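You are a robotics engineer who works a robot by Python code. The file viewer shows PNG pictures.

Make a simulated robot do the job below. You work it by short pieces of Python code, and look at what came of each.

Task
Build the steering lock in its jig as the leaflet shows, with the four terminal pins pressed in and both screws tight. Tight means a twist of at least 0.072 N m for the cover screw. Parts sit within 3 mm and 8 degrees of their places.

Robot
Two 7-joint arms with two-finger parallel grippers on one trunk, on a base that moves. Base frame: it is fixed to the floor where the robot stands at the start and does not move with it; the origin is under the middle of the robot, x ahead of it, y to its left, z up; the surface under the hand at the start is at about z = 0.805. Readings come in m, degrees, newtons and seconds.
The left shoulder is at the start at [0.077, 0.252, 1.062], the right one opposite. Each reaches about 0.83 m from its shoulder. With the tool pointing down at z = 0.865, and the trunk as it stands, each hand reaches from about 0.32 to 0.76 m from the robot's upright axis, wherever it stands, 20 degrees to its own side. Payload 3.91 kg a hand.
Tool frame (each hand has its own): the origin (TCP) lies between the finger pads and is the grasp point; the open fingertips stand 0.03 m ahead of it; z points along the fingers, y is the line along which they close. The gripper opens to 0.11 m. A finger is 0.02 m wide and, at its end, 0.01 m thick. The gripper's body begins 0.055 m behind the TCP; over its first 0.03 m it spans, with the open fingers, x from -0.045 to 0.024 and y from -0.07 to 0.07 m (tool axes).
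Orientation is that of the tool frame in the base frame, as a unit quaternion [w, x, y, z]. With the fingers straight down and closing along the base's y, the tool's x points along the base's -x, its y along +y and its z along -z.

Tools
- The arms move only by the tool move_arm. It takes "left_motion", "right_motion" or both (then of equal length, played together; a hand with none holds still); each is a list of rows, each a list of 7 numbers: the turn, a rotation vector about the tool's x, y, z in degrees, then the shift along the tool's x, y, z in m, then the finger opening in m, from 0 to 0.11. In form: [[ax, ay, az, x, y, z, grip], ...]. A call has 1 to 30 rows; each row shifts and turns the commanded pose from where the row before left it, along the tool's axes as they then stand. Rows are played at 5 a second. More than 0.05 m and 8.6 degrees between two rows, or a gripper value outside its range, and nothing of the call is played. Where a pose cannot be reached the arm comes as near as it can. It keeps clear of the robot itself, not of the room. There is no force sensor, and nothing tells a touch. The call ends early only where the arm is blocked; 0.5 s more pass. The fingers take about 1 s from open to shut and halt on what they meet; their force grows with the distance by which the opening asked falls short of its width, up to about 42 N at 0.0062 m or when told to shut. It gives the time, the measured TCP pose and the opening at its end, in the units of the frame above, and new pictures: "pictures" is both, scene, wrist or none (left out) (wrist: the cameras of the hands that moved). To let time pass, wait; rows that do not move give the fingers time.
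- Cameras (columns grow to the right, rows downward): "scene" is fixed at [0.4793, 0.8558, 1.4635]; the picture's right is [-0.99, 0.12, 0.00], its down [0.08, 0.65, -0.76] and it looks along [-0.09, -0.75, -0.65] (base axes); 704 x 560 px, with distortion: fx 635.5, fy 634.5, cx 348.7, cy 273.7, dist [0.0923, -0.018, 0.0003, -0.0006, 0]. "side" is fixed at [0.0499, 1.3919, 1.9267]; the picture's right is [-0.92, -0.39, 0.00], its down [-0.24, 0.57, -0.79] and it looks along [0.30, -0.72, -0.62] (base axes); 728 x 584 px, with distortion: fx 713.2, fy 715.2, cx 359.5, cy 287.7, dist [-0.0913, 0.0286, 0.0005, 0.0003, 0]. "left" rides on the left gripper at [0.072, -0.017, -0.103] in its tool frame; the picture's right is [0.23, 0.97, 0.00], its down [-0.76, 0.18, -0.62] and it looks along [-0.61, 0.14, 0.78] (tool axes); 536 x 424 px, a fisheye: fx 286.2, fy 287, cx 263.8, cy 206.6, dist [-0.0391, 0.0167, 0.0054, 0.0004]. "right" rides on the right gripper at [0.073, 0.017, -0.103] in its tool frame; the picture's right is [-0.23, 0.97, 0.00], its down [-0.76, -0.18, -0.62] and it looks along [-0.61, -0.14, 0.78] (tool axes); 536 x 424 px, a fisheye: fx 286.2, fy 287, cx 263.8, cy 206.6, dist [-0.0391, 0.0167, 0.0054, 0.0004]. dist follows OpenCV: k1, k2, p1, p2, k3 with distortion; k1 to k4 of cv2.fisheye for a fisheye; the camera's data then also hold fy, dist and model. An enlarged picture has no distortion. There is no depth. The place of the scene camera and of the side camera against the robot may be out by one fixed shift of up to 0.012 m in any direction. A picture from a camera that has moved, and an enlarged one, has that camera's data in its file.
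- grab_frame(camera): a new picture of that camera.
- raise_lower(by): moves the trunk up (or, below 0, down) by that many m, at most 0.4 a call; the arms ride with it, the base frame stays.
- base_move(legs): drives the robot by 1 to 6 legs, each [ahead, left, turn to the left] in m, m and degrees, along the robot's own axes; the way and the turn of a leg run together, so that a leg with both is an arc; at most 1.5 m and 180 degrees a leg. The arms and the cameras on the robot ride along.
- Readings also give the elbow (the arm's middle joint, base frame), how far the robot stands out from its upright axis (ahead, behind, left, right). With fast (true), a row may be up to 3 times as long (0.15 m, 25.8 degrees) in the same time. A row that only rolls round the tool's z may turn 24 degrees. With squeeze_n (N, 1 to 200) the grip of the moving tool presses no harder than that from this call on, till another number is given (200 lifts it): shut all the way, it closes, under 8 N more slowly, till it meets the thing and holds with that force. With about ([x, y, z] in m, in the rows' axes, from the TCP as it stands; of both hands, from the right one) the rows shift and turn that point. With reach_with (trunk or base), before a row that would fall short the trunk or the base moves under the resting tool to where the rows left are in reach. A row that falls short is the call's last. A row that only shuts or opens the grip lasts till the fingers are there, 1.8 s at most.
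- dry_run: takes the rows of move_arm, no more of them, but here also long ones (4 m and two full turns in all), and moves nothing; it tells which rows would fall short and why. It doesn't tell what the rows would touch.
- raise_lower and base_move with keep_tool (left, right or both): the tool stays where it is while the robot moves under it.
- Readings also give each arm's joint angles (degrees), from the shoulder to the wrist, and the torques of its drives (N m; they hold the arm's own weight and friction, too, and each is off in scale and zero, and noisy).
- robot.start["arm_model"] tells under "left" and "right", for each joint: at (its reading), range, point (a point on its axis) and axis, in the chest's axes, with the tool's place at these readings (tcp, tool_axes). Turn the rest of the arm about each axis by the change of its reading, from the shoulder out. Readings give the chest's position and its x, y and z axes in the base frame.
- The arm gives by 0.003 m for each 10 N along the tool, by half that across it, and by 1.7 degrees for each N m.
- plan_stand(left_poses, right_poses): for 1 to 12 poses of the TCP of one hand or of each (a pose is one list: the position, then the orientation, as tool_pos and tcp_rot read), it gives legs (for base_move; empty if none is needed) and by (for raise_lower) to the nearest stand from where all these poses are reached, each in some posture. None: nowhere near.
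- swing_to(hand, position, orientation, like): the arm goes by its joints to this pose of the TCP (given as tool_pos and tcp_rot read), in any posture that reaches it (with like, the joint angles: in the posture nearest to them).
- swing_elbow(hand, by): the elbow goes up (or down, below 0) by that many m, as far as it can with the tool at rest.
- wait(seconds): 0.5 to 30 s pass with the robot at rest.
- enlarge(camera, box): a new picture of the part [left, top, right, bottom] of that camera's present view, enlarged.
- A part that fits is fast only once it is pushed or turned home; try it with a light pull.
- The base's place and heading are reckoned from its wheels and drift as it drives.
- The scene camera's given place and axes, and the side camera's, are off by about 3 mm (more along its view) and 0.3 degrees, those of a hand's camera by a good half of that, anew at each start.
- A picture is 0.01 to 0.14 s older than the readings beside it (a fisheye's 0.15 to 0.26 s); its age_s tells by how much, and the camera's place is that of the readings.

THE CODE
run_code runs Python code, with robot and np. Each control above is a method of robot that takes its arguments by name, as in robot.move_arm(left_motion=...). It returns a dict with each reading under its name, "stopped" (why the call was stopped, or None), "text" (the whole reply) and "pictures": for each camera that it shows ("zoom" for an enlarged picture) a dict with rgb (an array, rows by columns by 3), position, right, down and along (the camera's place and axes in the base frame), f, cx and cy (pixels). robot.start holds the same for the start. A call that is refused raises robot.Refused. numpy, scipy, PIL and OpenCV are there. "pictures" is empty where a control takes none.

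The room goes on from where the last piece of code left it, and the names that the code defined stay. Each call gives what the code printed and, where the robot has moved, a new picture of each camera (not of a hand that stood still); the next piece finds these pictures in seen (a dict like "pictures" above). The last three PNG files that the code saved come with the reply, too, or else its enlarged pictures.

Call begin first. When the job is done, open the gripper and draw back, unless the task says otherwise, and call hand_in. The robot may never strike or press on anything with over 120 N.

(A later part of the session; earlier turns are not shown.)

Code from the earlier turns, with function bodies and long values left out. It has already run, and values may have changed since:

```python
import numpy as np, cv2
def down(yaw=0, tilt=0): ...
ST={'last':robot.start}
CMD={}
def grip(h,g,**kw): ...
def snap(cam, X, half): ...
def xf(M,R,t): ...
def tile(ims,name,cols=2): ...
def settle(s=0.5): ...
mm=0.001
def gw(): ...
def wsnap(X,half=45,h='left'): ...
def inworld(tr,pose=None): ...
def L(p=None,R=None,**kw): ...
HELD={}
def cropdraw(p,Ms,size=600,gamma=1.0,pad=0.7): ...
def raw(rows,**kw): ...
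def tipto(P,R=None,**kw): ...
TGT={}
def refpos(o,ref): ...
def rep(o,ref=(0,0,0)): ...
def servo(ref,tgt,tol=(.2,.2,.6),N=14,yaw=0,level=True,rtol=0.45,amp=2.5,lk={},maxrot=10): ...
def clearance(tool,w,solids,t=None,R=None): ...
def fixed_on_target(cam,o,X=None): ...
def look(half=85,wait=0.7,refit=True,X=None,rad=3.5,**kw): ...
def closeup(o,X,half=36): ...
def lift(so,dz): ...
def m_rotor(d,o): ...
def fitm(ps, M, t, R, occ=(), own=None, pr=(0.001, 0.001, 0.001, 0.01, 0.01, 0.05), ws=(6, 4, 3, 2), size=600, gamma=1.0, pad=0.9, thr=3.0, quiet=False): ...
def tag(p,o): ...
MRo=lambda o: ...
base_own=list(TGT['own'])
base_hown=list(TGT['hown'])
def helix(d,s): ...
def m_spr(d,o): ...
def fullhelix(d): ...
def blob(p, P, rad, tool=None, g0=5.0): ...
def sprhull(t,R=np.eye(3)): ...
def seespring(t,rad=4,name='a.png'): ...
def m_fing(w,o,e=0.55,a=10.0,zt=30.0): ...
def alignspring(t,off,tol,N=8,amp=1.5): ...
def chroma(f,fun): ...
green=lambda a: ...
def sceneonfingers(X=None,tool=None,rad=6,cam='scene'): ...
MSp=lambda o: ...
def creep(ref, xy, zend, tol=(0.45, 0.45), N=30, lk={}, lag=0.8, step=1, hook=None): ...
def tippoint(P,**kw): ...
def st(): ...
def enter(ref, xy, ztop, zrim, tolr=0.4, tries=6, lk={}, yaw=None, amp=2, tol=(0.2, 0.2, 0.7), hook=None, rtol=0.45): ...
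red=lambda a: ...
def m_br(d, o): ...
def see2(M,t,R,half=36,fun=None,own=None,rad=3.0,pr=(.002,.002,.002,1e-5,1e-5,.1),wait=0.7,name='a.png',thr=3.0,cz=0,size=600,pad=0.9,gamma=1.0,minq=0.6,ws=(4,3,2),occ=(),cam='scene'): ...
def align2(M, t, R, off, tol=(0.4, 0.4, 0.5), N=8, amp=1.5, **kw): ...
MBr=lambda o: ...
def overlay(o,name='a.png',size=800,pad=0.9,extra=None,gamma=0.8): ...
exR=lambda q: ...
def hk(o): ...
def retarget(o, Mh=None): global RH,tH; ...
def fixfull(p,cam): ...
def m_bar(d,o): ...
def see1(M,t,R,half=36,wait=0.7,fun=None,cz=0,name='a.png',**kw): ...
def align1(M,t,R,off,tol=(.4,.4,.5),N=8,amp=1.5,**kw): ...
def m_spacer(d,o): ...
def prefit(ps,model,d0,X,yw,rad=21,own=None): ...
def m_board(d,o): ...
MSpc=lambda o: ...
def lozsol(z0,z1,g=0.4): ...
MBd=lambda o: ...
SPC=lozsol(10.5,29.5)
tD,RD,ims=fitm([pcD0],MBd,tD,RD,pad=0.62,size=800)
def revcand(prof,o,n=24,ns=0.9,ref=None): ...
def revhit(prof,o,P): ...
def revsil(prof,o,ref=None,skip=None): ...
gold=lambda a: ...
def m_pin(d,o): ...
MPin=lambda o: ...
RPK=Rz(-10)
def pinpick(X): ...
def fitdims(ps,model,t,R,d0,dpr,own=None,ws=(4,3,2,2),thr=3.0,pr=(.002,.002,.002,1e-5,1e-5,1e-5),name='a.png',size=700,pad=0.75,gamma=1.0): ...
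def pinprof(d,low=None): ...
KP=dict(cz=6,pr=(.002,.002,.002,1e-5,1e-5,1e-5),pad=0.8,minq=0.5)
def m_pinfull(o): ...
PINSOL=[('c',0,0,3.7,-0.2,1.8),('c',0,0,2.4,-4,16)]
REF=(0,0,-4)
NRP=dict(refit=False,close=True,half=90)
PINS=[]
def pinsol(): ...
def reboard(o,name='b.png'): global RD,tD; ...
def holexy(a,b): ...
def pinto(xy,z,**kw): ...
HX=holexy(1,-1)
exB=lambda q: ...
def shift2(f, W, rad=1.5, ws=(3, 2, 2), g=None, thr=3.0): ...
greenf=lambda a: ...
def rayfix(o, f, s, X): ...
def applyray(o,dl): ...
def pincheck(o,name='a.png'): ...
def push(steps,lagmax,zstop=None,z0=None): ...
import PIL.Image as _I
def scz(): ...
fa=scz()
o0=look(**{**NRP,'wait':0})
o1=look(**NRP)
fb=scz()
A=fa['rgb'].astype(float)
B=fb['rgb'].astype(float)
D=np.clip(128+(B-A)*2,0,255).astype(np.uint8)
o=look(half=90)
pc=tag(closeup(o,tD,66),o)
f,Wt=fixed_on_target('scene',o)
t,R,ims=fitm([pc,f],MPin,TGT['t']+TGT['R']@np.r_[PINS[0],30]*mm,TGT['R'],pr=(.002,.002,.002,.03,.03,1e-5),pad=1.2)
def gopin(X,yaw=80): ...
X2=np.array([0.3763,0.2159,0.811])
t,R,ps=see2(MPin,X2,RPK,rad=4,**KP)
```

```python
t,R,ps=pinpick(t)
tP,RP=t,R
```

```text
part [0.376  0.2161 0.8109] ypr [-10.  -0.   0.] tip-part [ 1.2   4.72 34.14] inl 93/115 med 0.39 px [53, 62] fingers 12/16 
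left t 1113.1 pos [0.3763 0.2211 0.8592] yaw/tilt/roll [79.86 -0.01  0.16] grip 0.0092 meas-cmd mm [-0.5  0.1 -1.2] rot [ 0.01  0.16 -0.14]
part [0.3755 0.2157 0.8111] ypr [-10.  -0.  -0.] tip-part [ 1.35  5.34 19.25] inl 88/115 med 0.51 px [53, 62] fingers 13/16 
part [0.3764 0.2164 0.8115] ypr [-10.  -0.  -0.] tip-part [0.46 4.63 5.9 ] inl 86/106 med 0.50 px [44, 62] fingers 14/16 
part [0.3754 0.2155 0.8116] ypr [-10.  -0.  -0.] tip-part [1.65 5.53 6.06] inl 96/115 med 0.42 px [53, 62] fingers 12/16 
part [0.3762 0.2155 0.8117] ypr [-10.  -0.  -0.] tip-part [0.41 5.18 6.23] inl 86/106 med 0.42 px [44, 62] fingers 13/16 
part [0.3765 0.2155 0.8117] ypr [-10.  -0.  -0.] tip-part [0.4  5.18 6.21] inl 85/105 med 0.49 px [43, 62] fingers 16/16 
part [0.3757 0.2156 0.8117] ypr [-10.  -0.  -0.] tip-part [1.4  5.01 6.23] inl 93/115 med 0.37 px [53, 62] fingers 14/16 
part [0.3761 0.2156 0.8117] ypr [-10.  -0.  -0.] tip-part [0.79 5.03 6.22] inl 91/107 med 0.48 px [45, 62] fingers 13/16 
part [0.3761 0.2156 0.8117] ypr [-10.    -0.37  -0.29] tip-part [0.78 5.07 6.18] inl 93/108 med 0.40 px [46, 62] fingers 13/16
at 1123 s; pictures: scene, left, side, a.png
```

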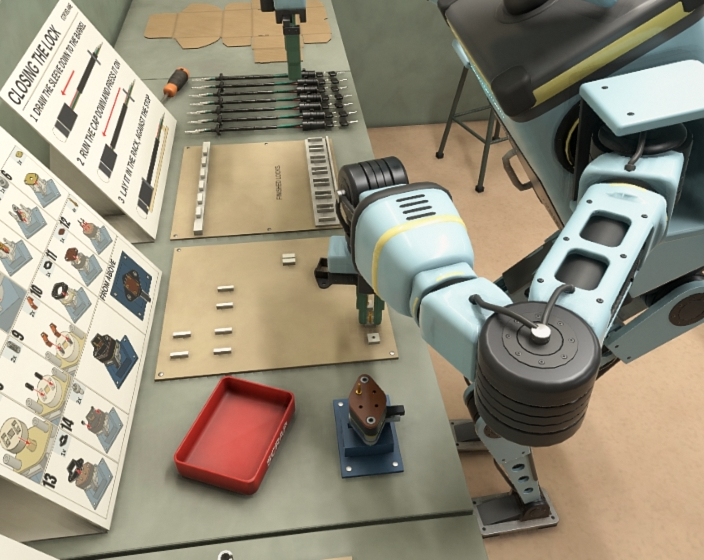

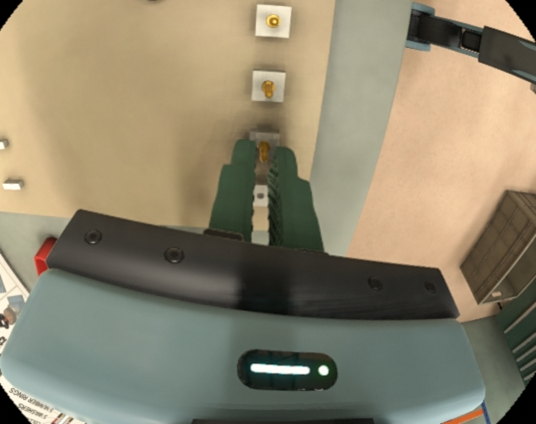

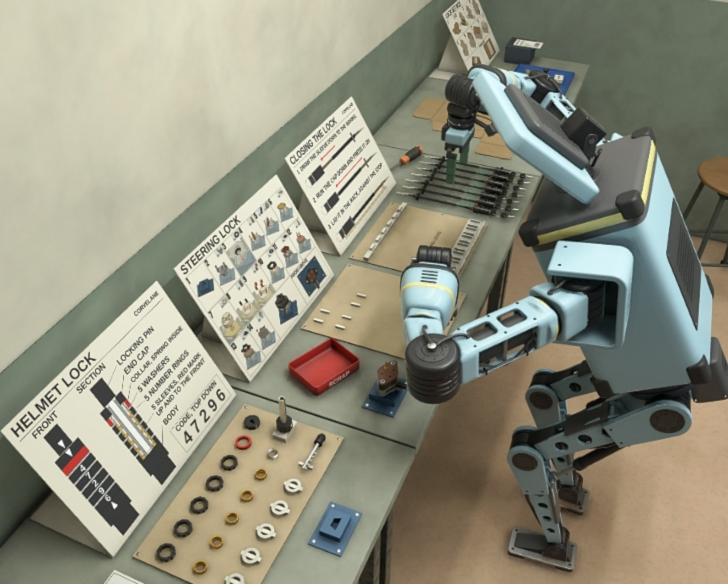

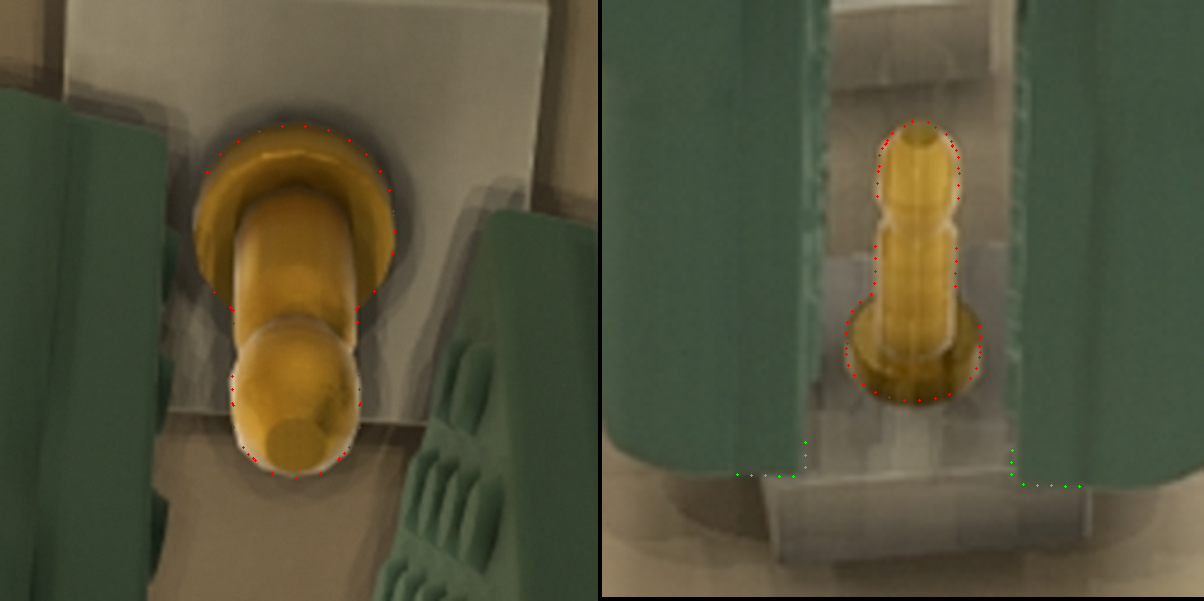

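```python
def pintake(t,R):
    c,Rc=CMD['left']; tr=(Rc.T@(t-c)*[1,0,1],Rc.T@R); print('in tool',(tr[0]*1000).round(2))
    grip('left',0,squeeze_n=200); print('opening',gw())
    raw([(0,0,1)]*6+[(0,0,3)]*5); settle(0.7)
    HELD.clear(); HELD.update(M=m_pinfull,tr=tr,solid=PINSOL,own=None,half=36,c=(0,0,4))
    t,R=inworld(tr); p=wsnap(t+[0,0,0.004],36); f=sceneonfingers(); ims=[]
    for q in (p,f):
        W=xf(m_pinfull(R.T@(q['position']-t)*1000),R,t); ims.append(cropdraw(q,[W],700,0.8,1.0))
    tile(ims,'a.png'); print('opening',gw())
pintake(tP,RP)
```

```text
in tool [ 5.09 -0.   36.22]
left t 1123.4 pos [0.3773 0.2201 0.847 ] yaw/tilt/roll [79.86 -0.01  0.16] grip 0.0024 meas-cmd mm [ 0.4 -0.5 -0.9] rot [ 0.01  0.16 -0.14]
opening 0.0024
opening 0.0024
at 1127 s; pictures: scene, left, side, a.png
```

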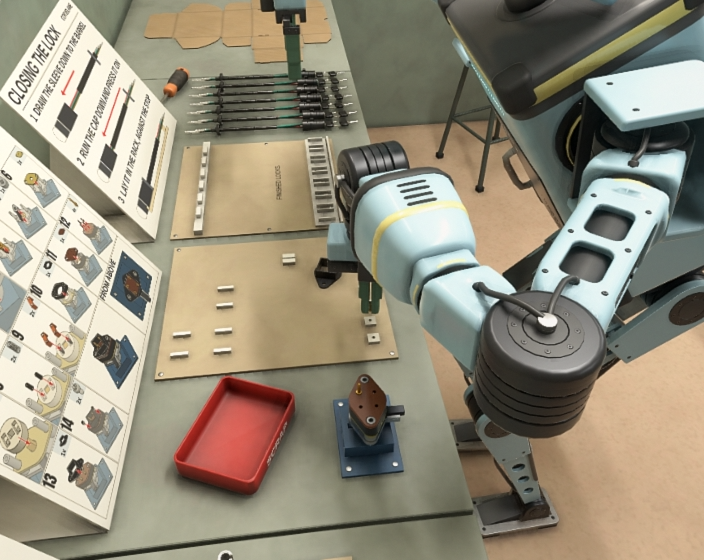

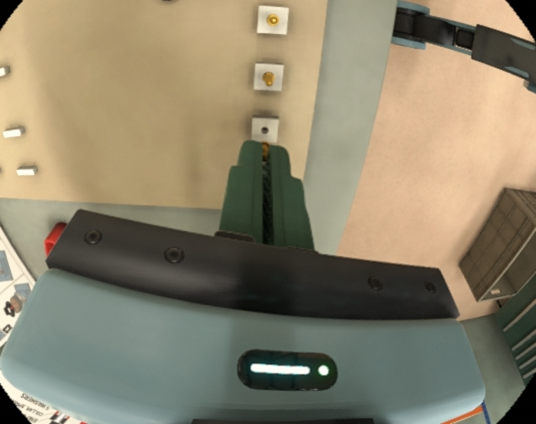

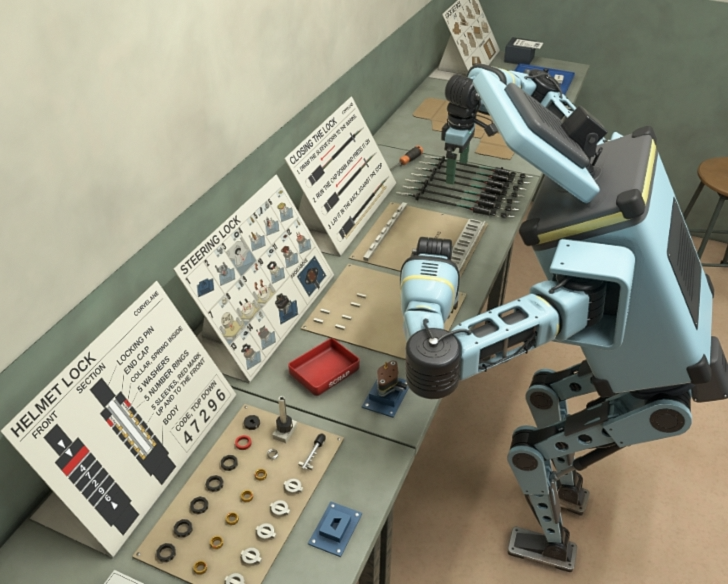

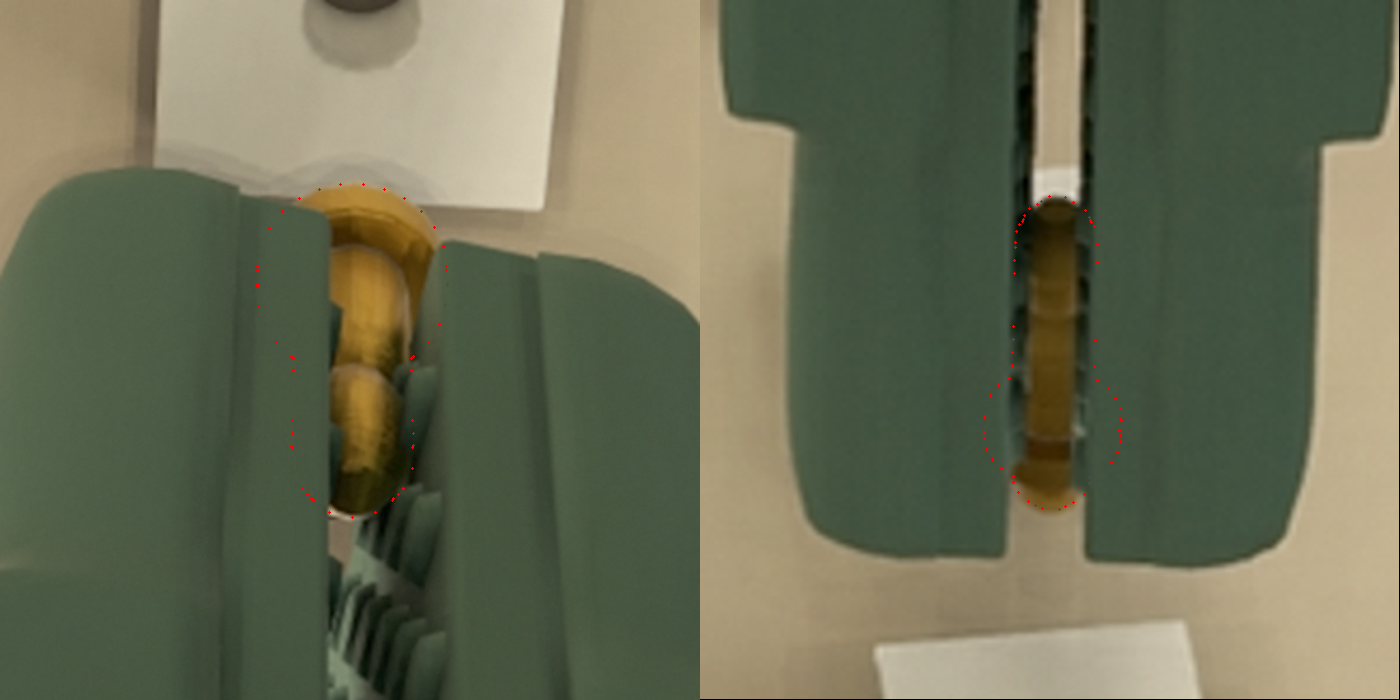

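```python
def pincarry():
    c,Rc=CMD['left']; L([c[0],c[1],0.95],Rc,quiet=True)
    L([c[0],0.30,0.95],down(80),quiet=True)
    pinto([0,8],95,quiet=True); pinto([0,8],56,step=0.012)
    o=look(**NRP); rep(o,REF); reboard(o)
    return o
o=pincarry()
HX=holexy(-1,-1); print(HX)
pinto(HX,50,step=0.008,quiet=True); o=look(**NRP); rep(o,REF)
applyray(o,0.82); o=look(**{**NRP,'wait':0}); rep(o,REF); s2=pincheck(o)
```

```text
left t 1130.8 pos [0.4077 0.4115 0.9359] yaw/tilt/roll [79.86 -0.01  0.16] grip 0.0024 meas-cmd mm [-0.4 -1.2  0.2] rot [ 0.01  0.16 -0.14]
ref [-0.23  8.12 56.71] ypr [-9.12  0.23 -0.03] | in tool [ 5.09 -0.   36.22] | tip [ 0.62 13.15 66.92] ('', 'inl 215/237 med 0.22 px')
housing in jig [-0.16 -0.21 17.1 ] [-0.71  0.    0.  ] inl 135/138 med 0.16 px
scene trim [ 0.14 -0.76 -1.04] inl 107/159 med 0.50 px
fitm at [-0.03  0.07 30.05] ypr [-0.84 -0.    0.  ] inl 160/184 med 0.36 px [99, 85]
[-9.1771 -9.7994]
ref [-9.9  -9.27 49.34] ypr [-8.96  0.17  0.11] | in tool [ 5.09 -0.   36.22] | tip [-9.08 -4.27 59.57] ('', 'inl 166/188 med 0.25 px')
ref [-9.85 -9.65 50.16] ypr [-8.97  0.19  0.13] | in tool [ 5.45 -0.09 35.48] | tip [-9.06 -4.29 59.65] ('', 'inl 162/188 med 0.22 px')
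scene trim [ 0.16 -0.5  -0.67] inl 205/269 med 0.47 px
scene: fingers [-0.14 -0.6 ] inl 13/16 med 0.17 px pin top [0.14 1.68] inl 7/16 med 0.21 px
at 1133 s; pictures: scene, left, side, b.png, a.png
```

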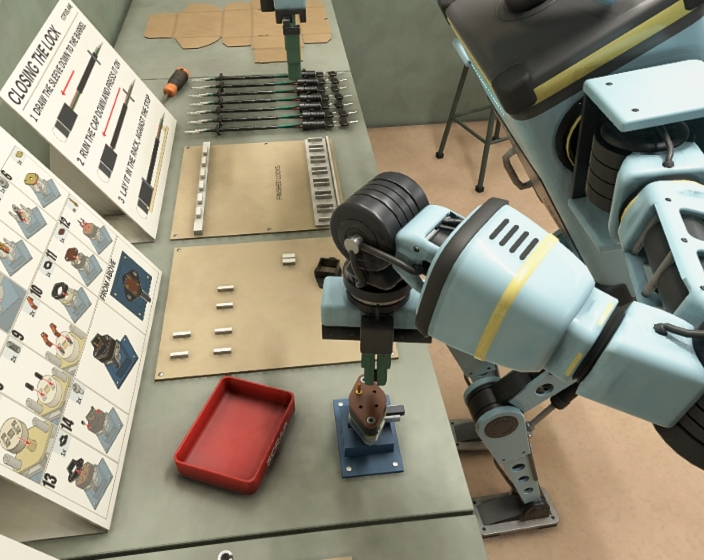

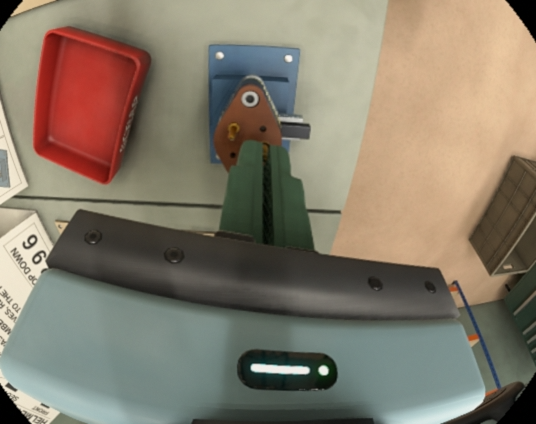

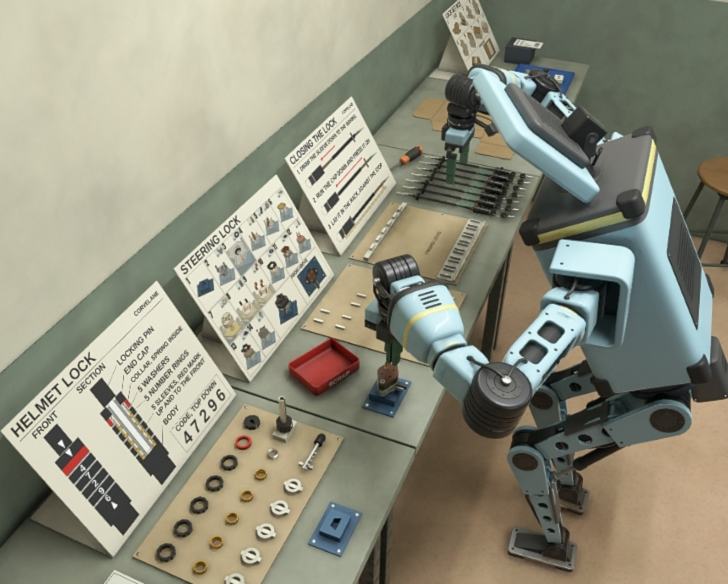

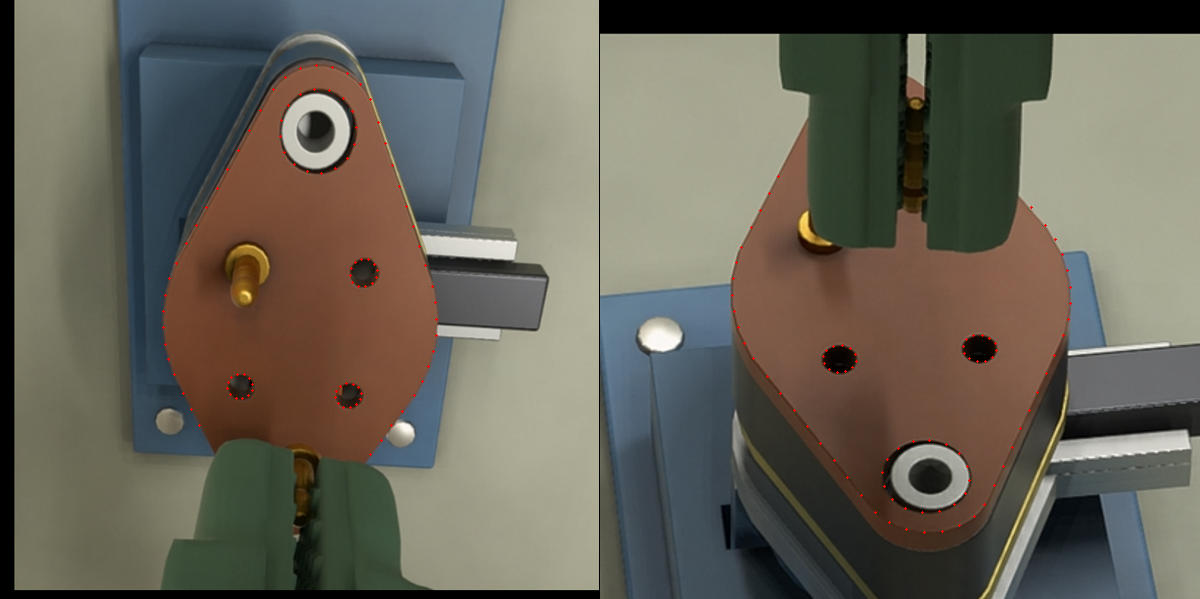

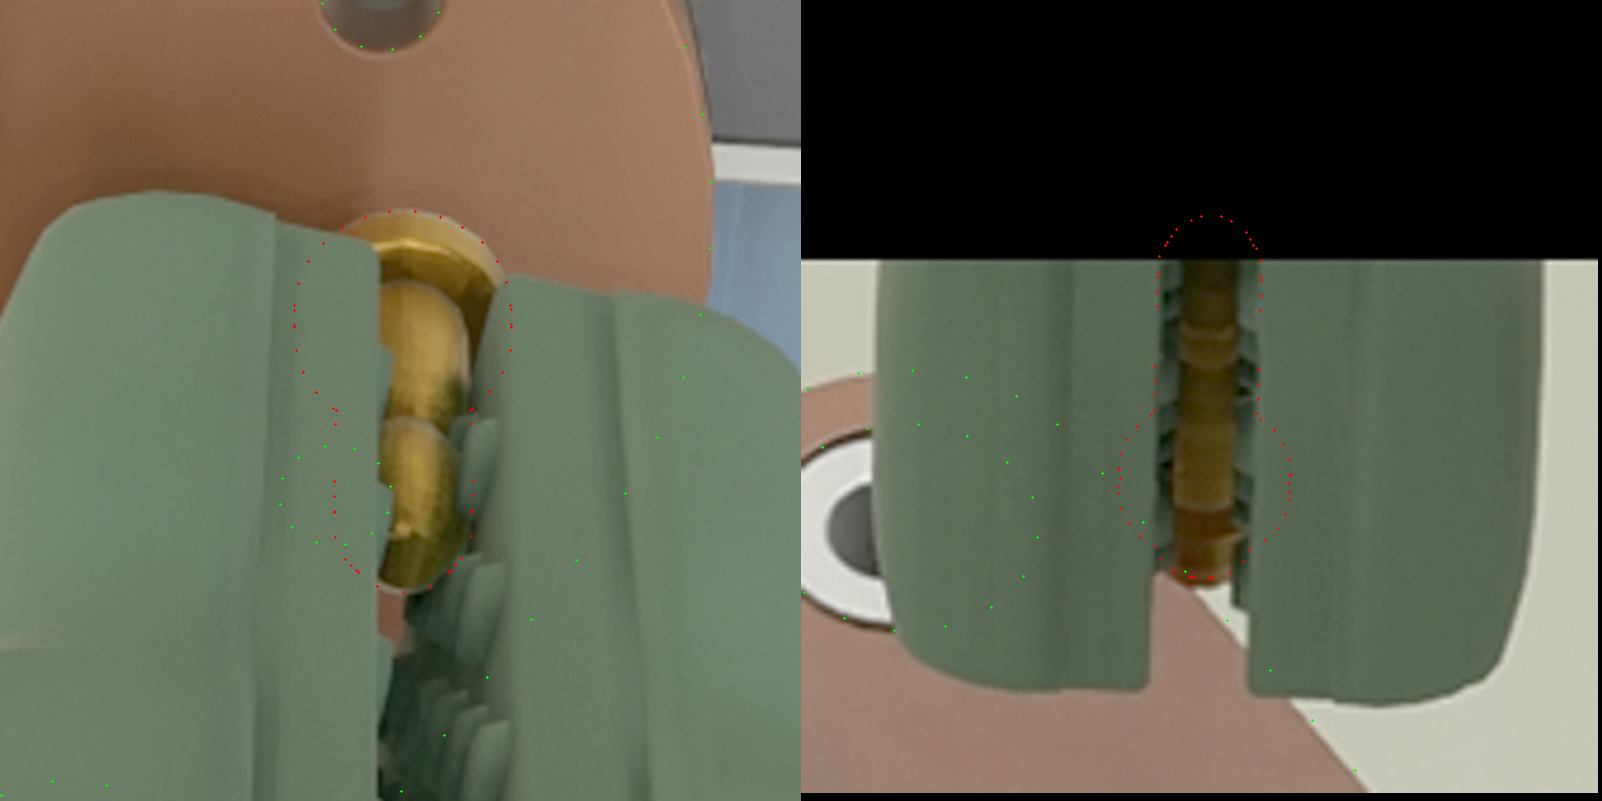

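```python
pinto(HX,40,step=0.005,quiet=True); o=look(**NRP); rep(o,REF)
print('clear',clearance((o['tool'][0]-[0,0,0.014],o['tool'][1]),gw(),[('c',*PINS[0],2.1,30,46)]))
pinto(HX,34,step=0.003,quiet=True); o=look(**NRP); rep(o,REF); s2=pincheck(o)
```

```text
ref [-8.44 -9.8  40.21] ypr [-8.94  0.19  0.14] | in tool [ 5.45 -0.09 35.48] | tip [-7.65 -4.43 49.7 ] ('', 'inl 165/182 med 0.22 px')
clear [2.9]
ref [-8.52 -9.78 33.66] ypr [-8.95  0.19  0.15] | in tool [ 5.45 -0.09 35.48] | tip [-7.73 -4.42 43.16] ('', 'inl 153/169 med 0.20 px')
scene trim [ 0.12 -0.92 -1.22] inl 177/240 med 0.47 px
scene: fingers [-0.13 -0.42] inl 16/16 med 0.15 px pin top [0.02 0.4 ] inl 14/16 med 0.32 px
at 1137 s; pictures: scene, left, side, a.png
```

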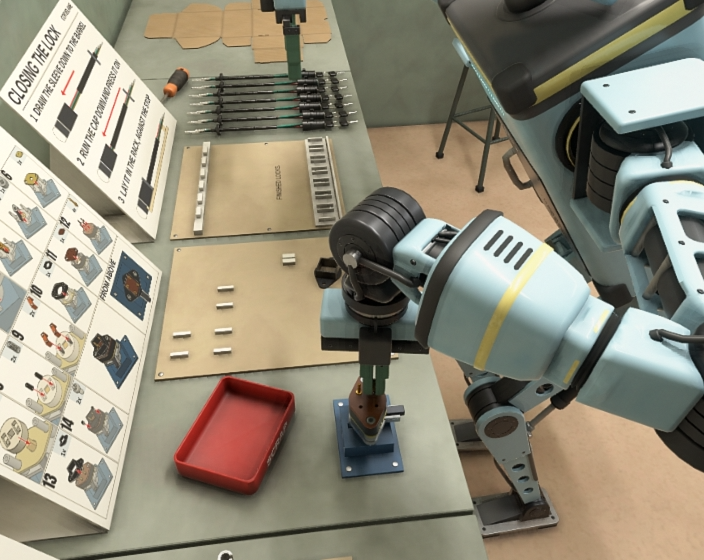

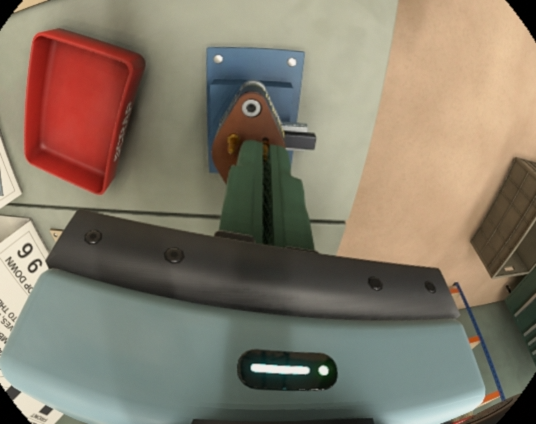

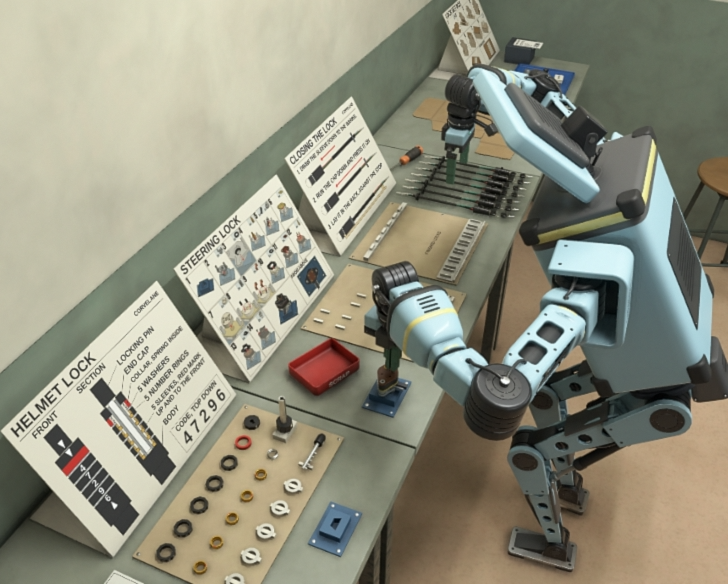

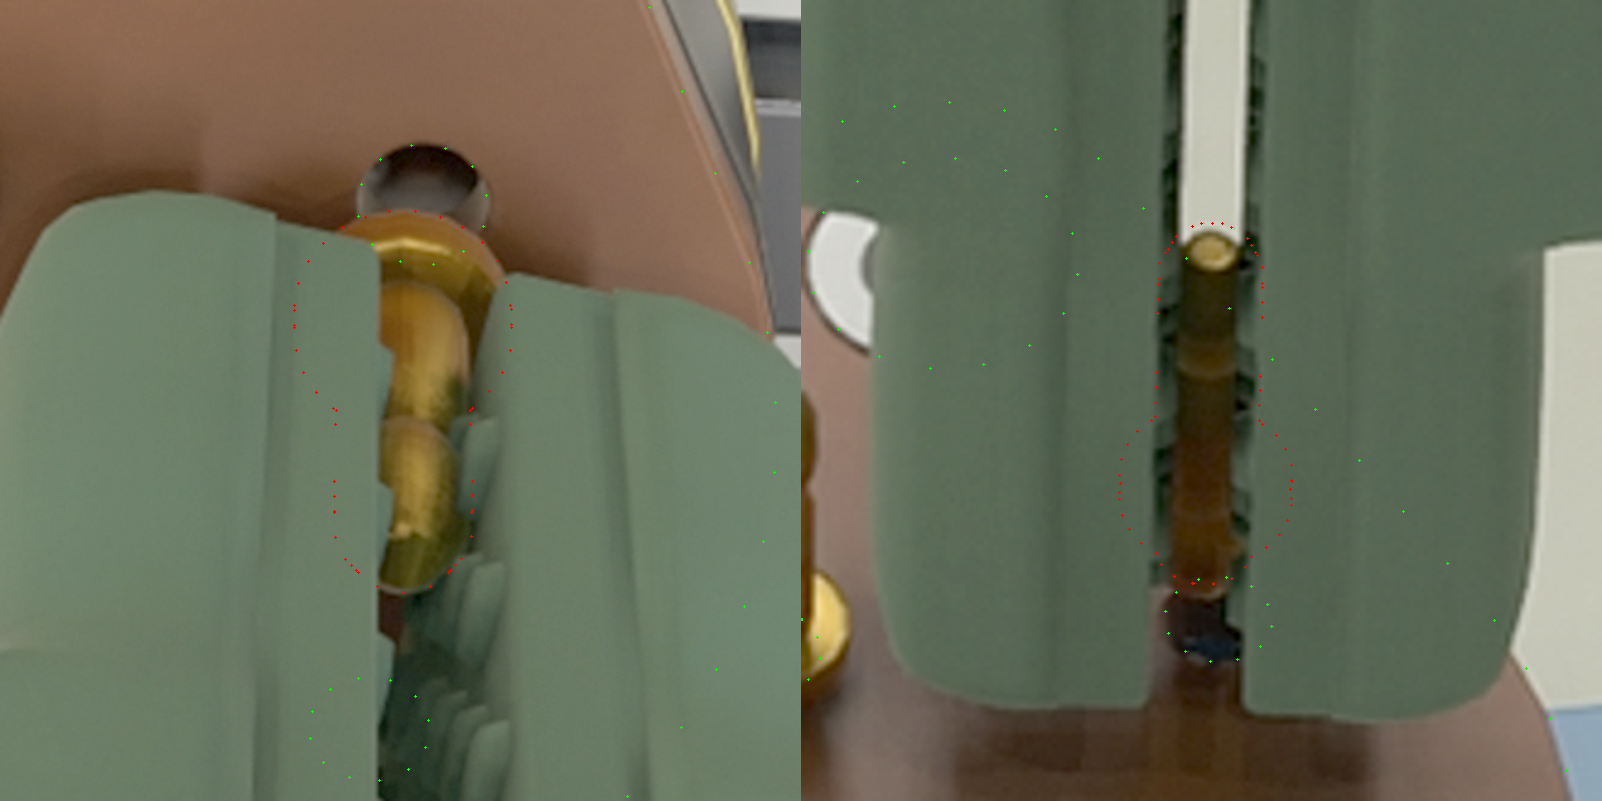

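```python
applyray(o,-0.2)
o,ok=servo(REF,np.r_[HX,31.6],tol=(.15,.15,.6),yaw=None,lk=NRP,amp=1.3,N=30,rtol=0.5); print(ok)
if ok:
    o,zc=push([1]*8,2.5)
s2=pincheck(o)
```

```text
0 err [0.71 0.15 2.01] rot [ 0.19  0.15 -0.  ] ('', 'inl 157/170 med 0.23 px')
1 err [-0.28  0.13 -0.05] rot [ 0.18  0.15 -0.  ] ('', 'inl 152/165 med 0.21 px')
2 err [-0.24  0.11 -0.06] rot [ 0.18  0.15 -0.  ] ('', 'inl 154/165 med 0.22 px')
3 err [ 0.76  0.05 -0.15] rot [ 0.17  0.15 -0.  ] ('', 'inl 155/167 med 0.21 px')
4 err [-0.27  0.09 -0.09] rot [ 0.18  0.15 -0.  ] ('', 'inl 153/165 med 0.23 px')
5 err [-0.24  0.03 -0.06] rot [ 0.19  0.15 -0.  ] ('', 'inl 154/165 med 0.21 px')
6 err [ 0.18 -0.02 -0.06] rot [ 0.19  0.17 -0.  ] ('', 'inl 154/167 med 0.23 px')
7 err [ 0.18 -0.02 -0.09] rot [ 0.19  0.16 -0.  ] ('', 'inl 156/167 med 0.23 px')
8 err [-0.34  0.16  0.36] rot [ 0.18  0.16 -0.  ] ('', 'inl 154/165 med 0.21 px')
9 err [-0.32  0.14  0.4 ] rot [ 0.18  0.15 -0.  ] ('', 'inl 157/166 med 0.20 px')
10 err [0.66 0.03 0.33] rot [ 0.18  0.14 -0.  ] ('', 'inl 151/167 med 0.20 px')
11 err [-0.91  0.19  0.39] rot [ 0.18  0.16 -0.  ] ('', 'inl 154/164 med 0.21 px')
12 err [0.08 0.09 0.35] rot [ 0.17  0.15 -0.  ] ('', 'inl 151/167 med 0.21 px')
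True
ref [-9.14 -9.7  30.94] err [0.03 0.1 ] lag -0.02 ypr [-8.95  0.19  0.15] [ 9.91  2.62  7.89 -1.02  0.08  0.01 -0.15] 153/164 
ref [-9.19 -9.68 29.92] err [-0.01  0.12] lag -0.04 ypr [-8.94  0.19  0.15] [ 9.79  2.5   7.48 -0.98  0.12  0.01 -0.16] 155/166 
ref [-9.2  -9.66 28.85] err [-0.03  0.14] lag -0.10 ypr [-8.96  0.18  0.15] [ 9.79  2.42  7.67 -0.93  0.06 -0.01 -0.14] 152/163 
ref [ -9.29 -10.6   27.81] err [-0.12 -0.8 ] lag -0.15 ypr [-8.96  0.19  0.07] [ 9.8   2.14  7.58 -0.78  0.11  0.01 -0.15] 130/162 
ref [ -9.31 -10.61  26.79] err [-0.13 -0.81] lag -0.16 ypr [-8.97  0.19  0.09] [ 9.9   2.78  7.63 -0.97  0.07 -0.01 -0.14] 128/161 
ref [ -9.26 -10.45  26.59] err [-0.08 -0.65] lag 0.63 ypr [-8.93  0.16  0.08] [ 8.76  2.05  6.84 -0.84  0.22  0.04 -0.15] 118/160 
ref [ -9.03 -10.54  26.6 ] err [ 0.15 -0.74] lag 1.64 ypr [-8.97  0.23  0.03] [ 7.72  1.62  6.25 -0.9  -0.01  0.29 -0.17] 126/161 
ref [ -9.05 -10.54  26.62] err [ 0.13 -0.74] lag 2.67 ypr [-9.01  0.1  -0.03] [ 7.44  2.62  5.59 -0.97 -0.19 -0.07 -0.15] 124/161 
scene trim [ 0.06 -0.89 -1.35] inl 126/238 med 0.75 px
scene: fingers [-0.07 -0.34] inl 16/16 med 0.20 px pin top [0.11 0.28] inl 14/16 med 0.24 px
at 1163 s; pictures: scene, left, side, a.png
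```

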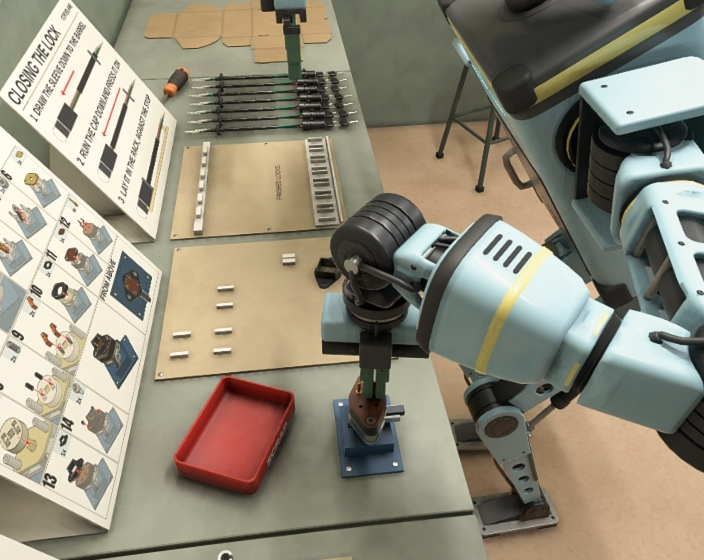

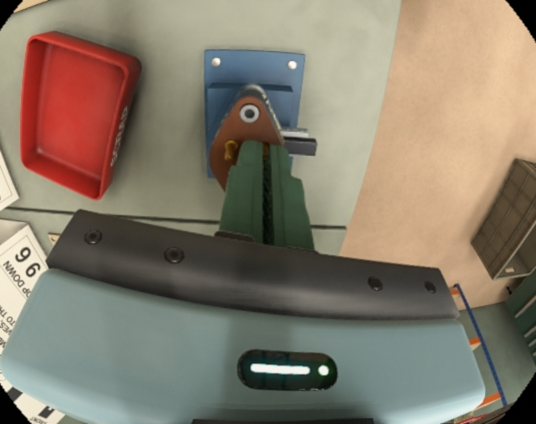

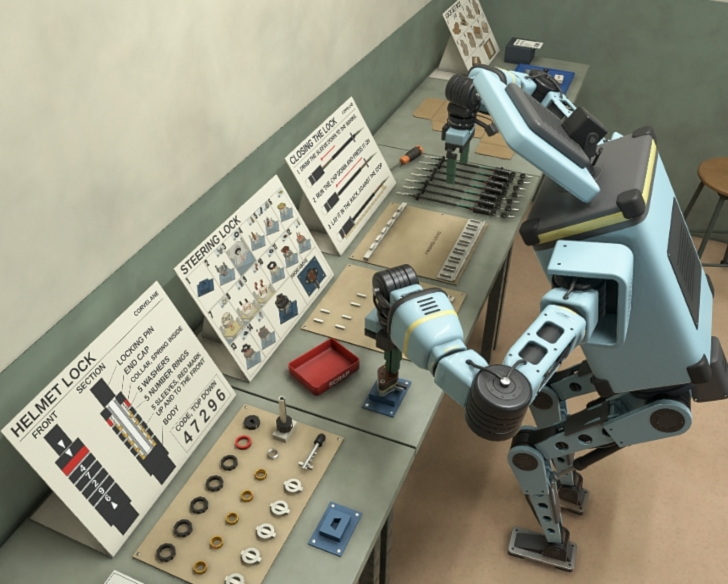

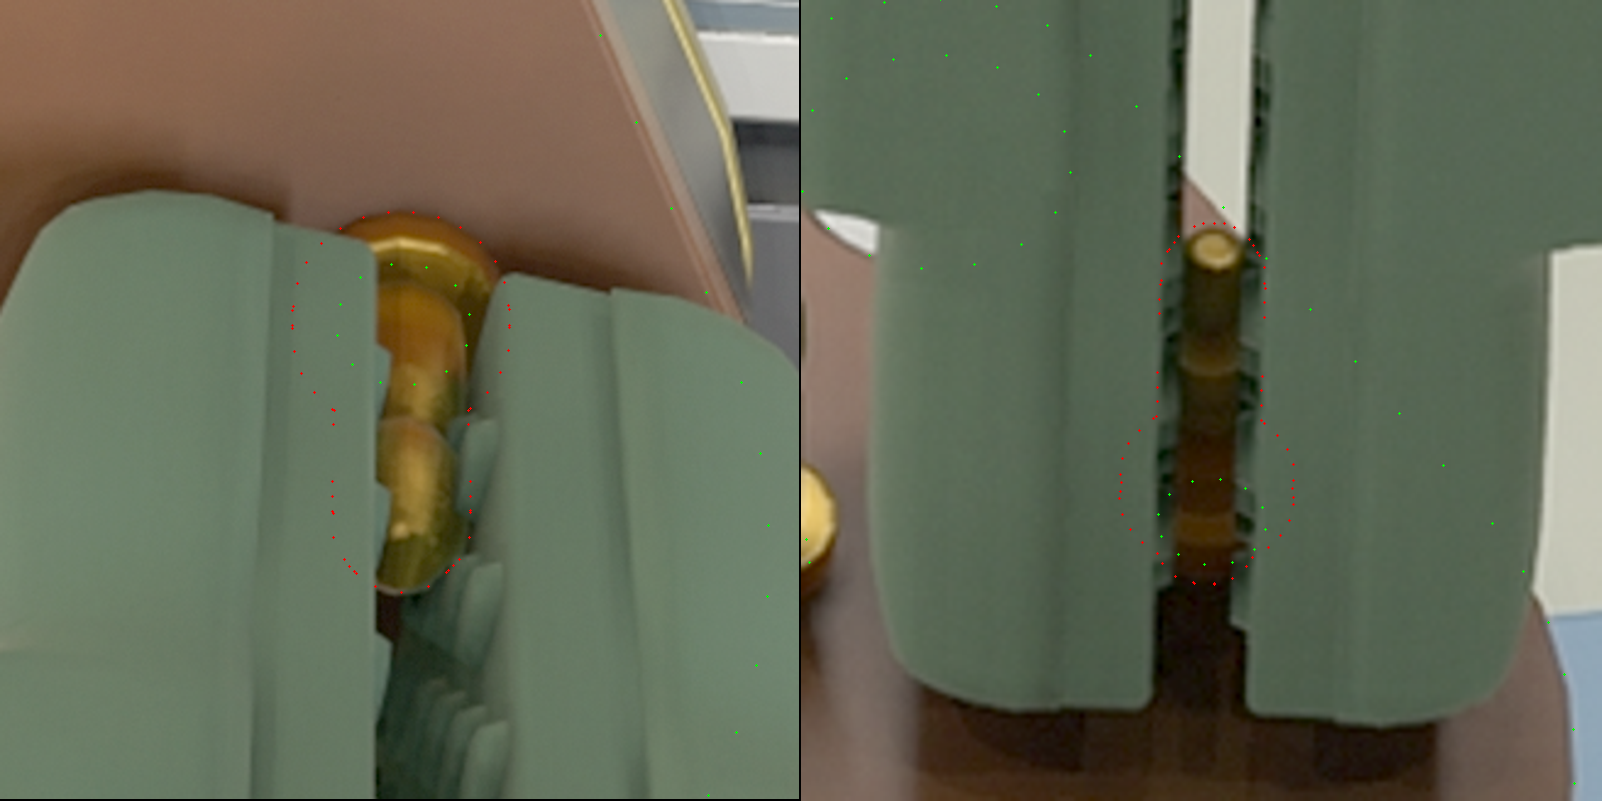

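```python
def pressrest(zc,lagmax=10):
    o,zc=push([2,2,2,2,1,1],lagmax,None,zc)
    lg=refpos(o,REF)[2]-zc; n=int(round(lg))
    raw([(0,0,2)]*(n//2)+[(0,0,1)]*(n%2)); zc+=n; o=look(**NRP); r=refpos(o,REF)
    print('unloaded: ref',r.round(2),'err',(r[:2]-HX).round(2),'lag %.2f'%(r[2]-zc)); return o,zc
def pulltest(n=1):
    fa=scz(); o0=look(**{**NRP,'wait':0})
    raw([(0,0,1)]*n); o1=look(**NRP); fb=scz()
    print('pull',refpos(o0,REF).round(2),refpos(o1,REF).round(2),o1['info'])
    A=fa['rgb'].astype(float);B=fb['rgb'].astype(float)
    D=np.clip(128+(B-A)*2,0,255).astype(np.uint8)
    _I.fromarray(np.hstack([fa['rgb'],fb['rgb'],D])).resize((1950,int(1950*A.shape[0]/A.shape[1]/3))).save('a.png')
    return o1
o,zc=pressrest(zc)
o=pulltest(1)
```

```text
ref [ -9.09 -10.49  26.55] err [ 0.09 -0.69] lag 4.59 ypr [-8.98  0.01 -0.05] [ 5.99  2.41  4.06 -1.14 -0.2  -0.04 -0.15] 128/161 
ref [ -8.99 -10.52  26.49] err [ 0.19 -0.72] lag 6.54 ypr [-8.94  0.03 -0.04] [ 5.1   0.7   3.09 -0.85 -0.13  0.64 -0.13] 128/161 
ref [ -9.02 -10.58  26.51] err [ 0.16 -0.78] lag 8.55 ypr [-8.97 -0.17 -0.05] [ 3.42  1.62  1.32 -1.16 -0.24  0.21 -0.12] 127/161 
ref [ -9.04 -10.61  26.33] err [ 0.14 -0.81] lag 10.37 ypr [-8.93 -0.26 -0.09] [ 1.93  1.61  0.18 -0.87 -0.28  0.23 -0.13] 124/161 
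unloaded: ref [-8.99 -9.95 26.28] err [ 0.19 -0.15] lag 0.33
pull [-9.   -9.94 26.29] [ -8.56 -10.    26.43] ('', 'inl 114/161 med 0.34 px')
at 1171 s; pictures: scene, side, a.png
```

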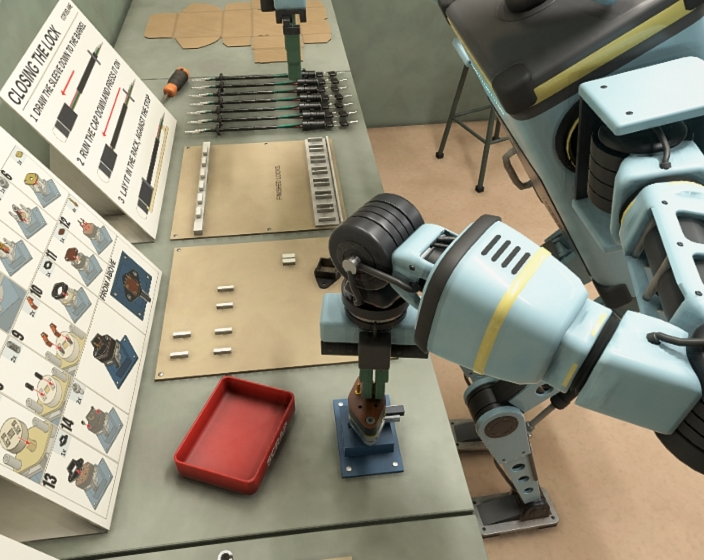

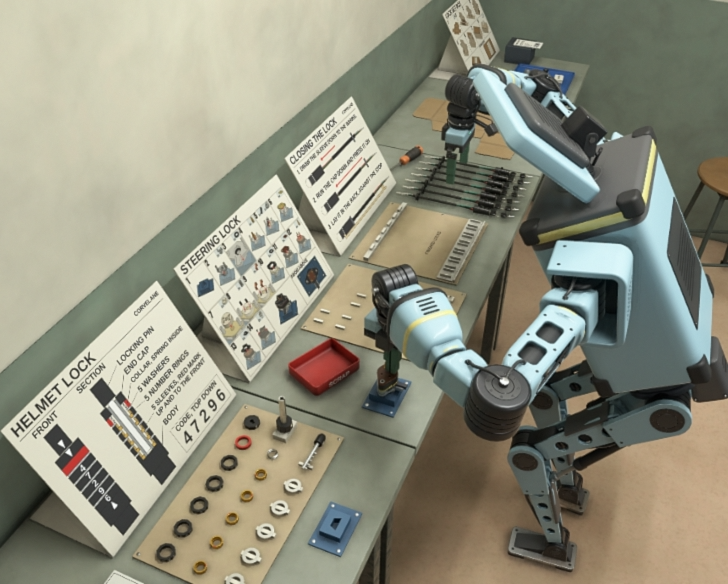

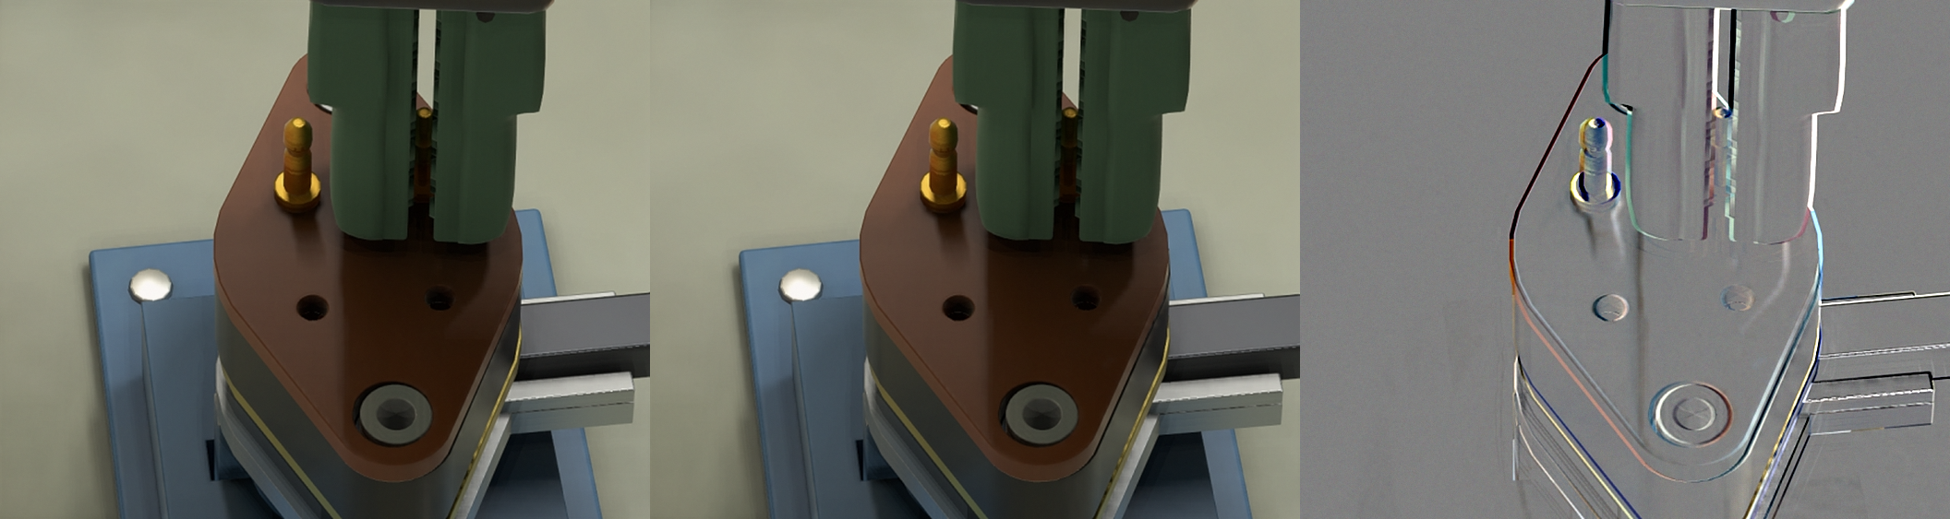

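```python
o=pulltest(1)
```

```text
pull [-8.55 -9.99 26.4 ] [ -8.42 -10.03  27.48] ('', 'inl 110/163 med 0.33 px')
at 1172 s; pictures: scene, side, a.png
```

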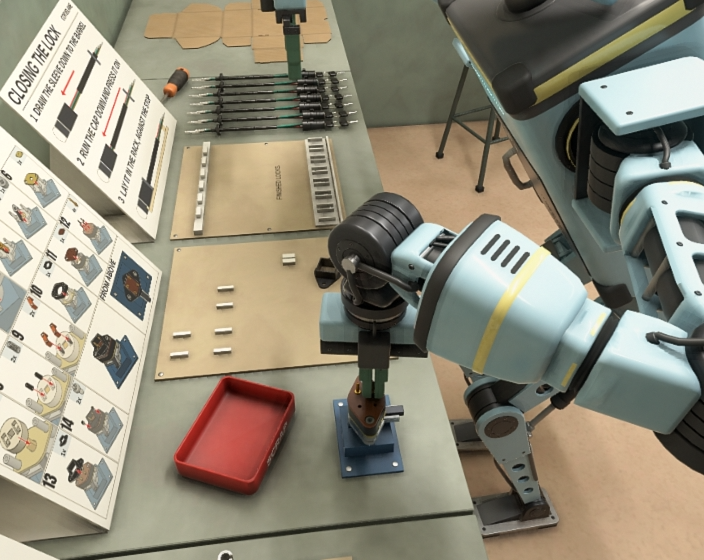

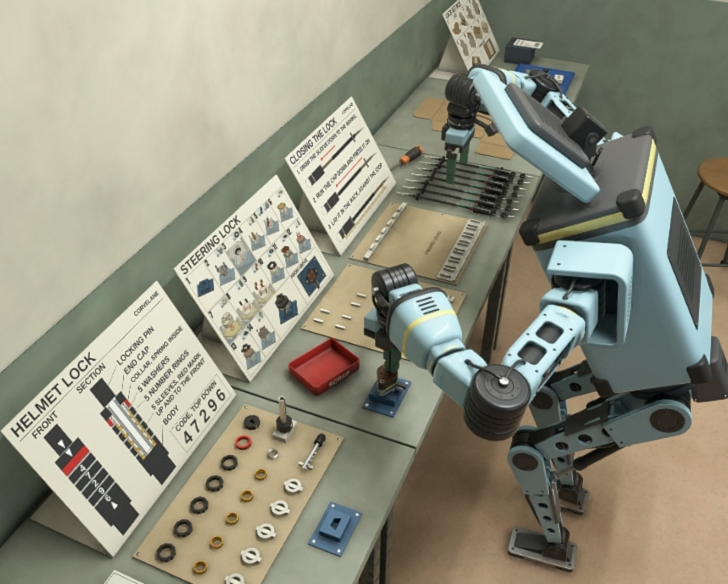

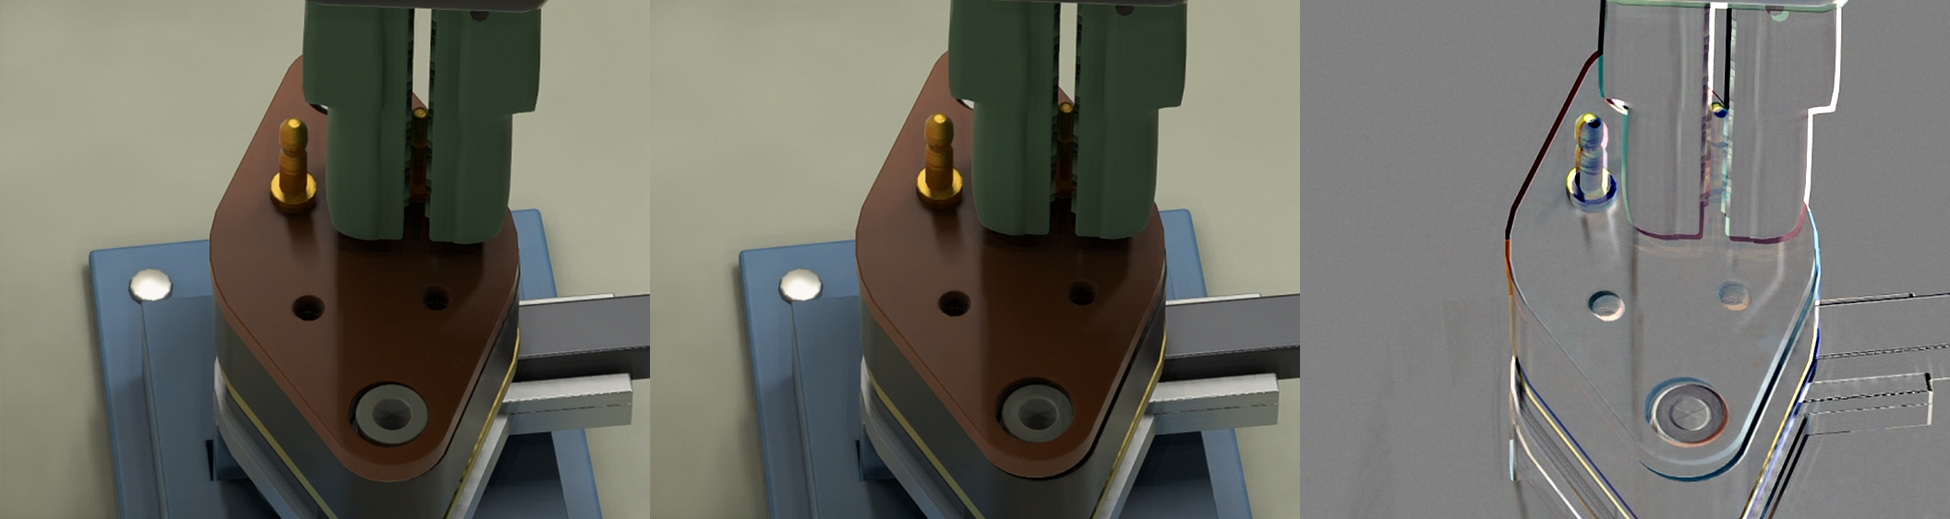

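```python
raw([(-1,0,0)]); o=look(**NRP); rep(o,REF)
raw([(0,0,-1)]); o=look(**NRP); rep(o,REF)
s2=pincheck(o,name=None)
_I.fromarray(scz()['rgb']).save('a.png')
```

```text
ref [-9.14 -9.98 27.26] ypr [-8.86 -0.26  0.18] | in tool [ 5.36 -0.06 35.66] | tip [-8.43 -4.7  36.94] ('', 'inl 133/163 med 0.40 px')
ref [-9.09 -9.83 26.11] ypr [-8.91 -0.28  0.08] | in tool [ 5.36 -0.06 35.66] | tip [-8.37 -4.53 35.77] ('', 'inl 142/161 med 0.32 px')
scene trim [-0.65 -0.32 -0.47] inl 154/239 med 0.57 px
Traceback (most recent call last):
  File "code178", line 3, in <module>
    s2=pincheck(o,name=None)
  File "code160", line 5, in pincheck
    f=overlay(o,extra=exB,pad=1.0,gamma=0.6,name=name); t,R=o['part']; c,Rc=o['tool']
  File "code125", line 8, in overlay
    tile(ims,name); return f
    ~~~~^^^^^^^^^^
ValueError: unknown file extension:
at 1175 s; pictures: scene, side, 2837_zoom.png, 2838_zoom.png, 2839_zoom.png
```

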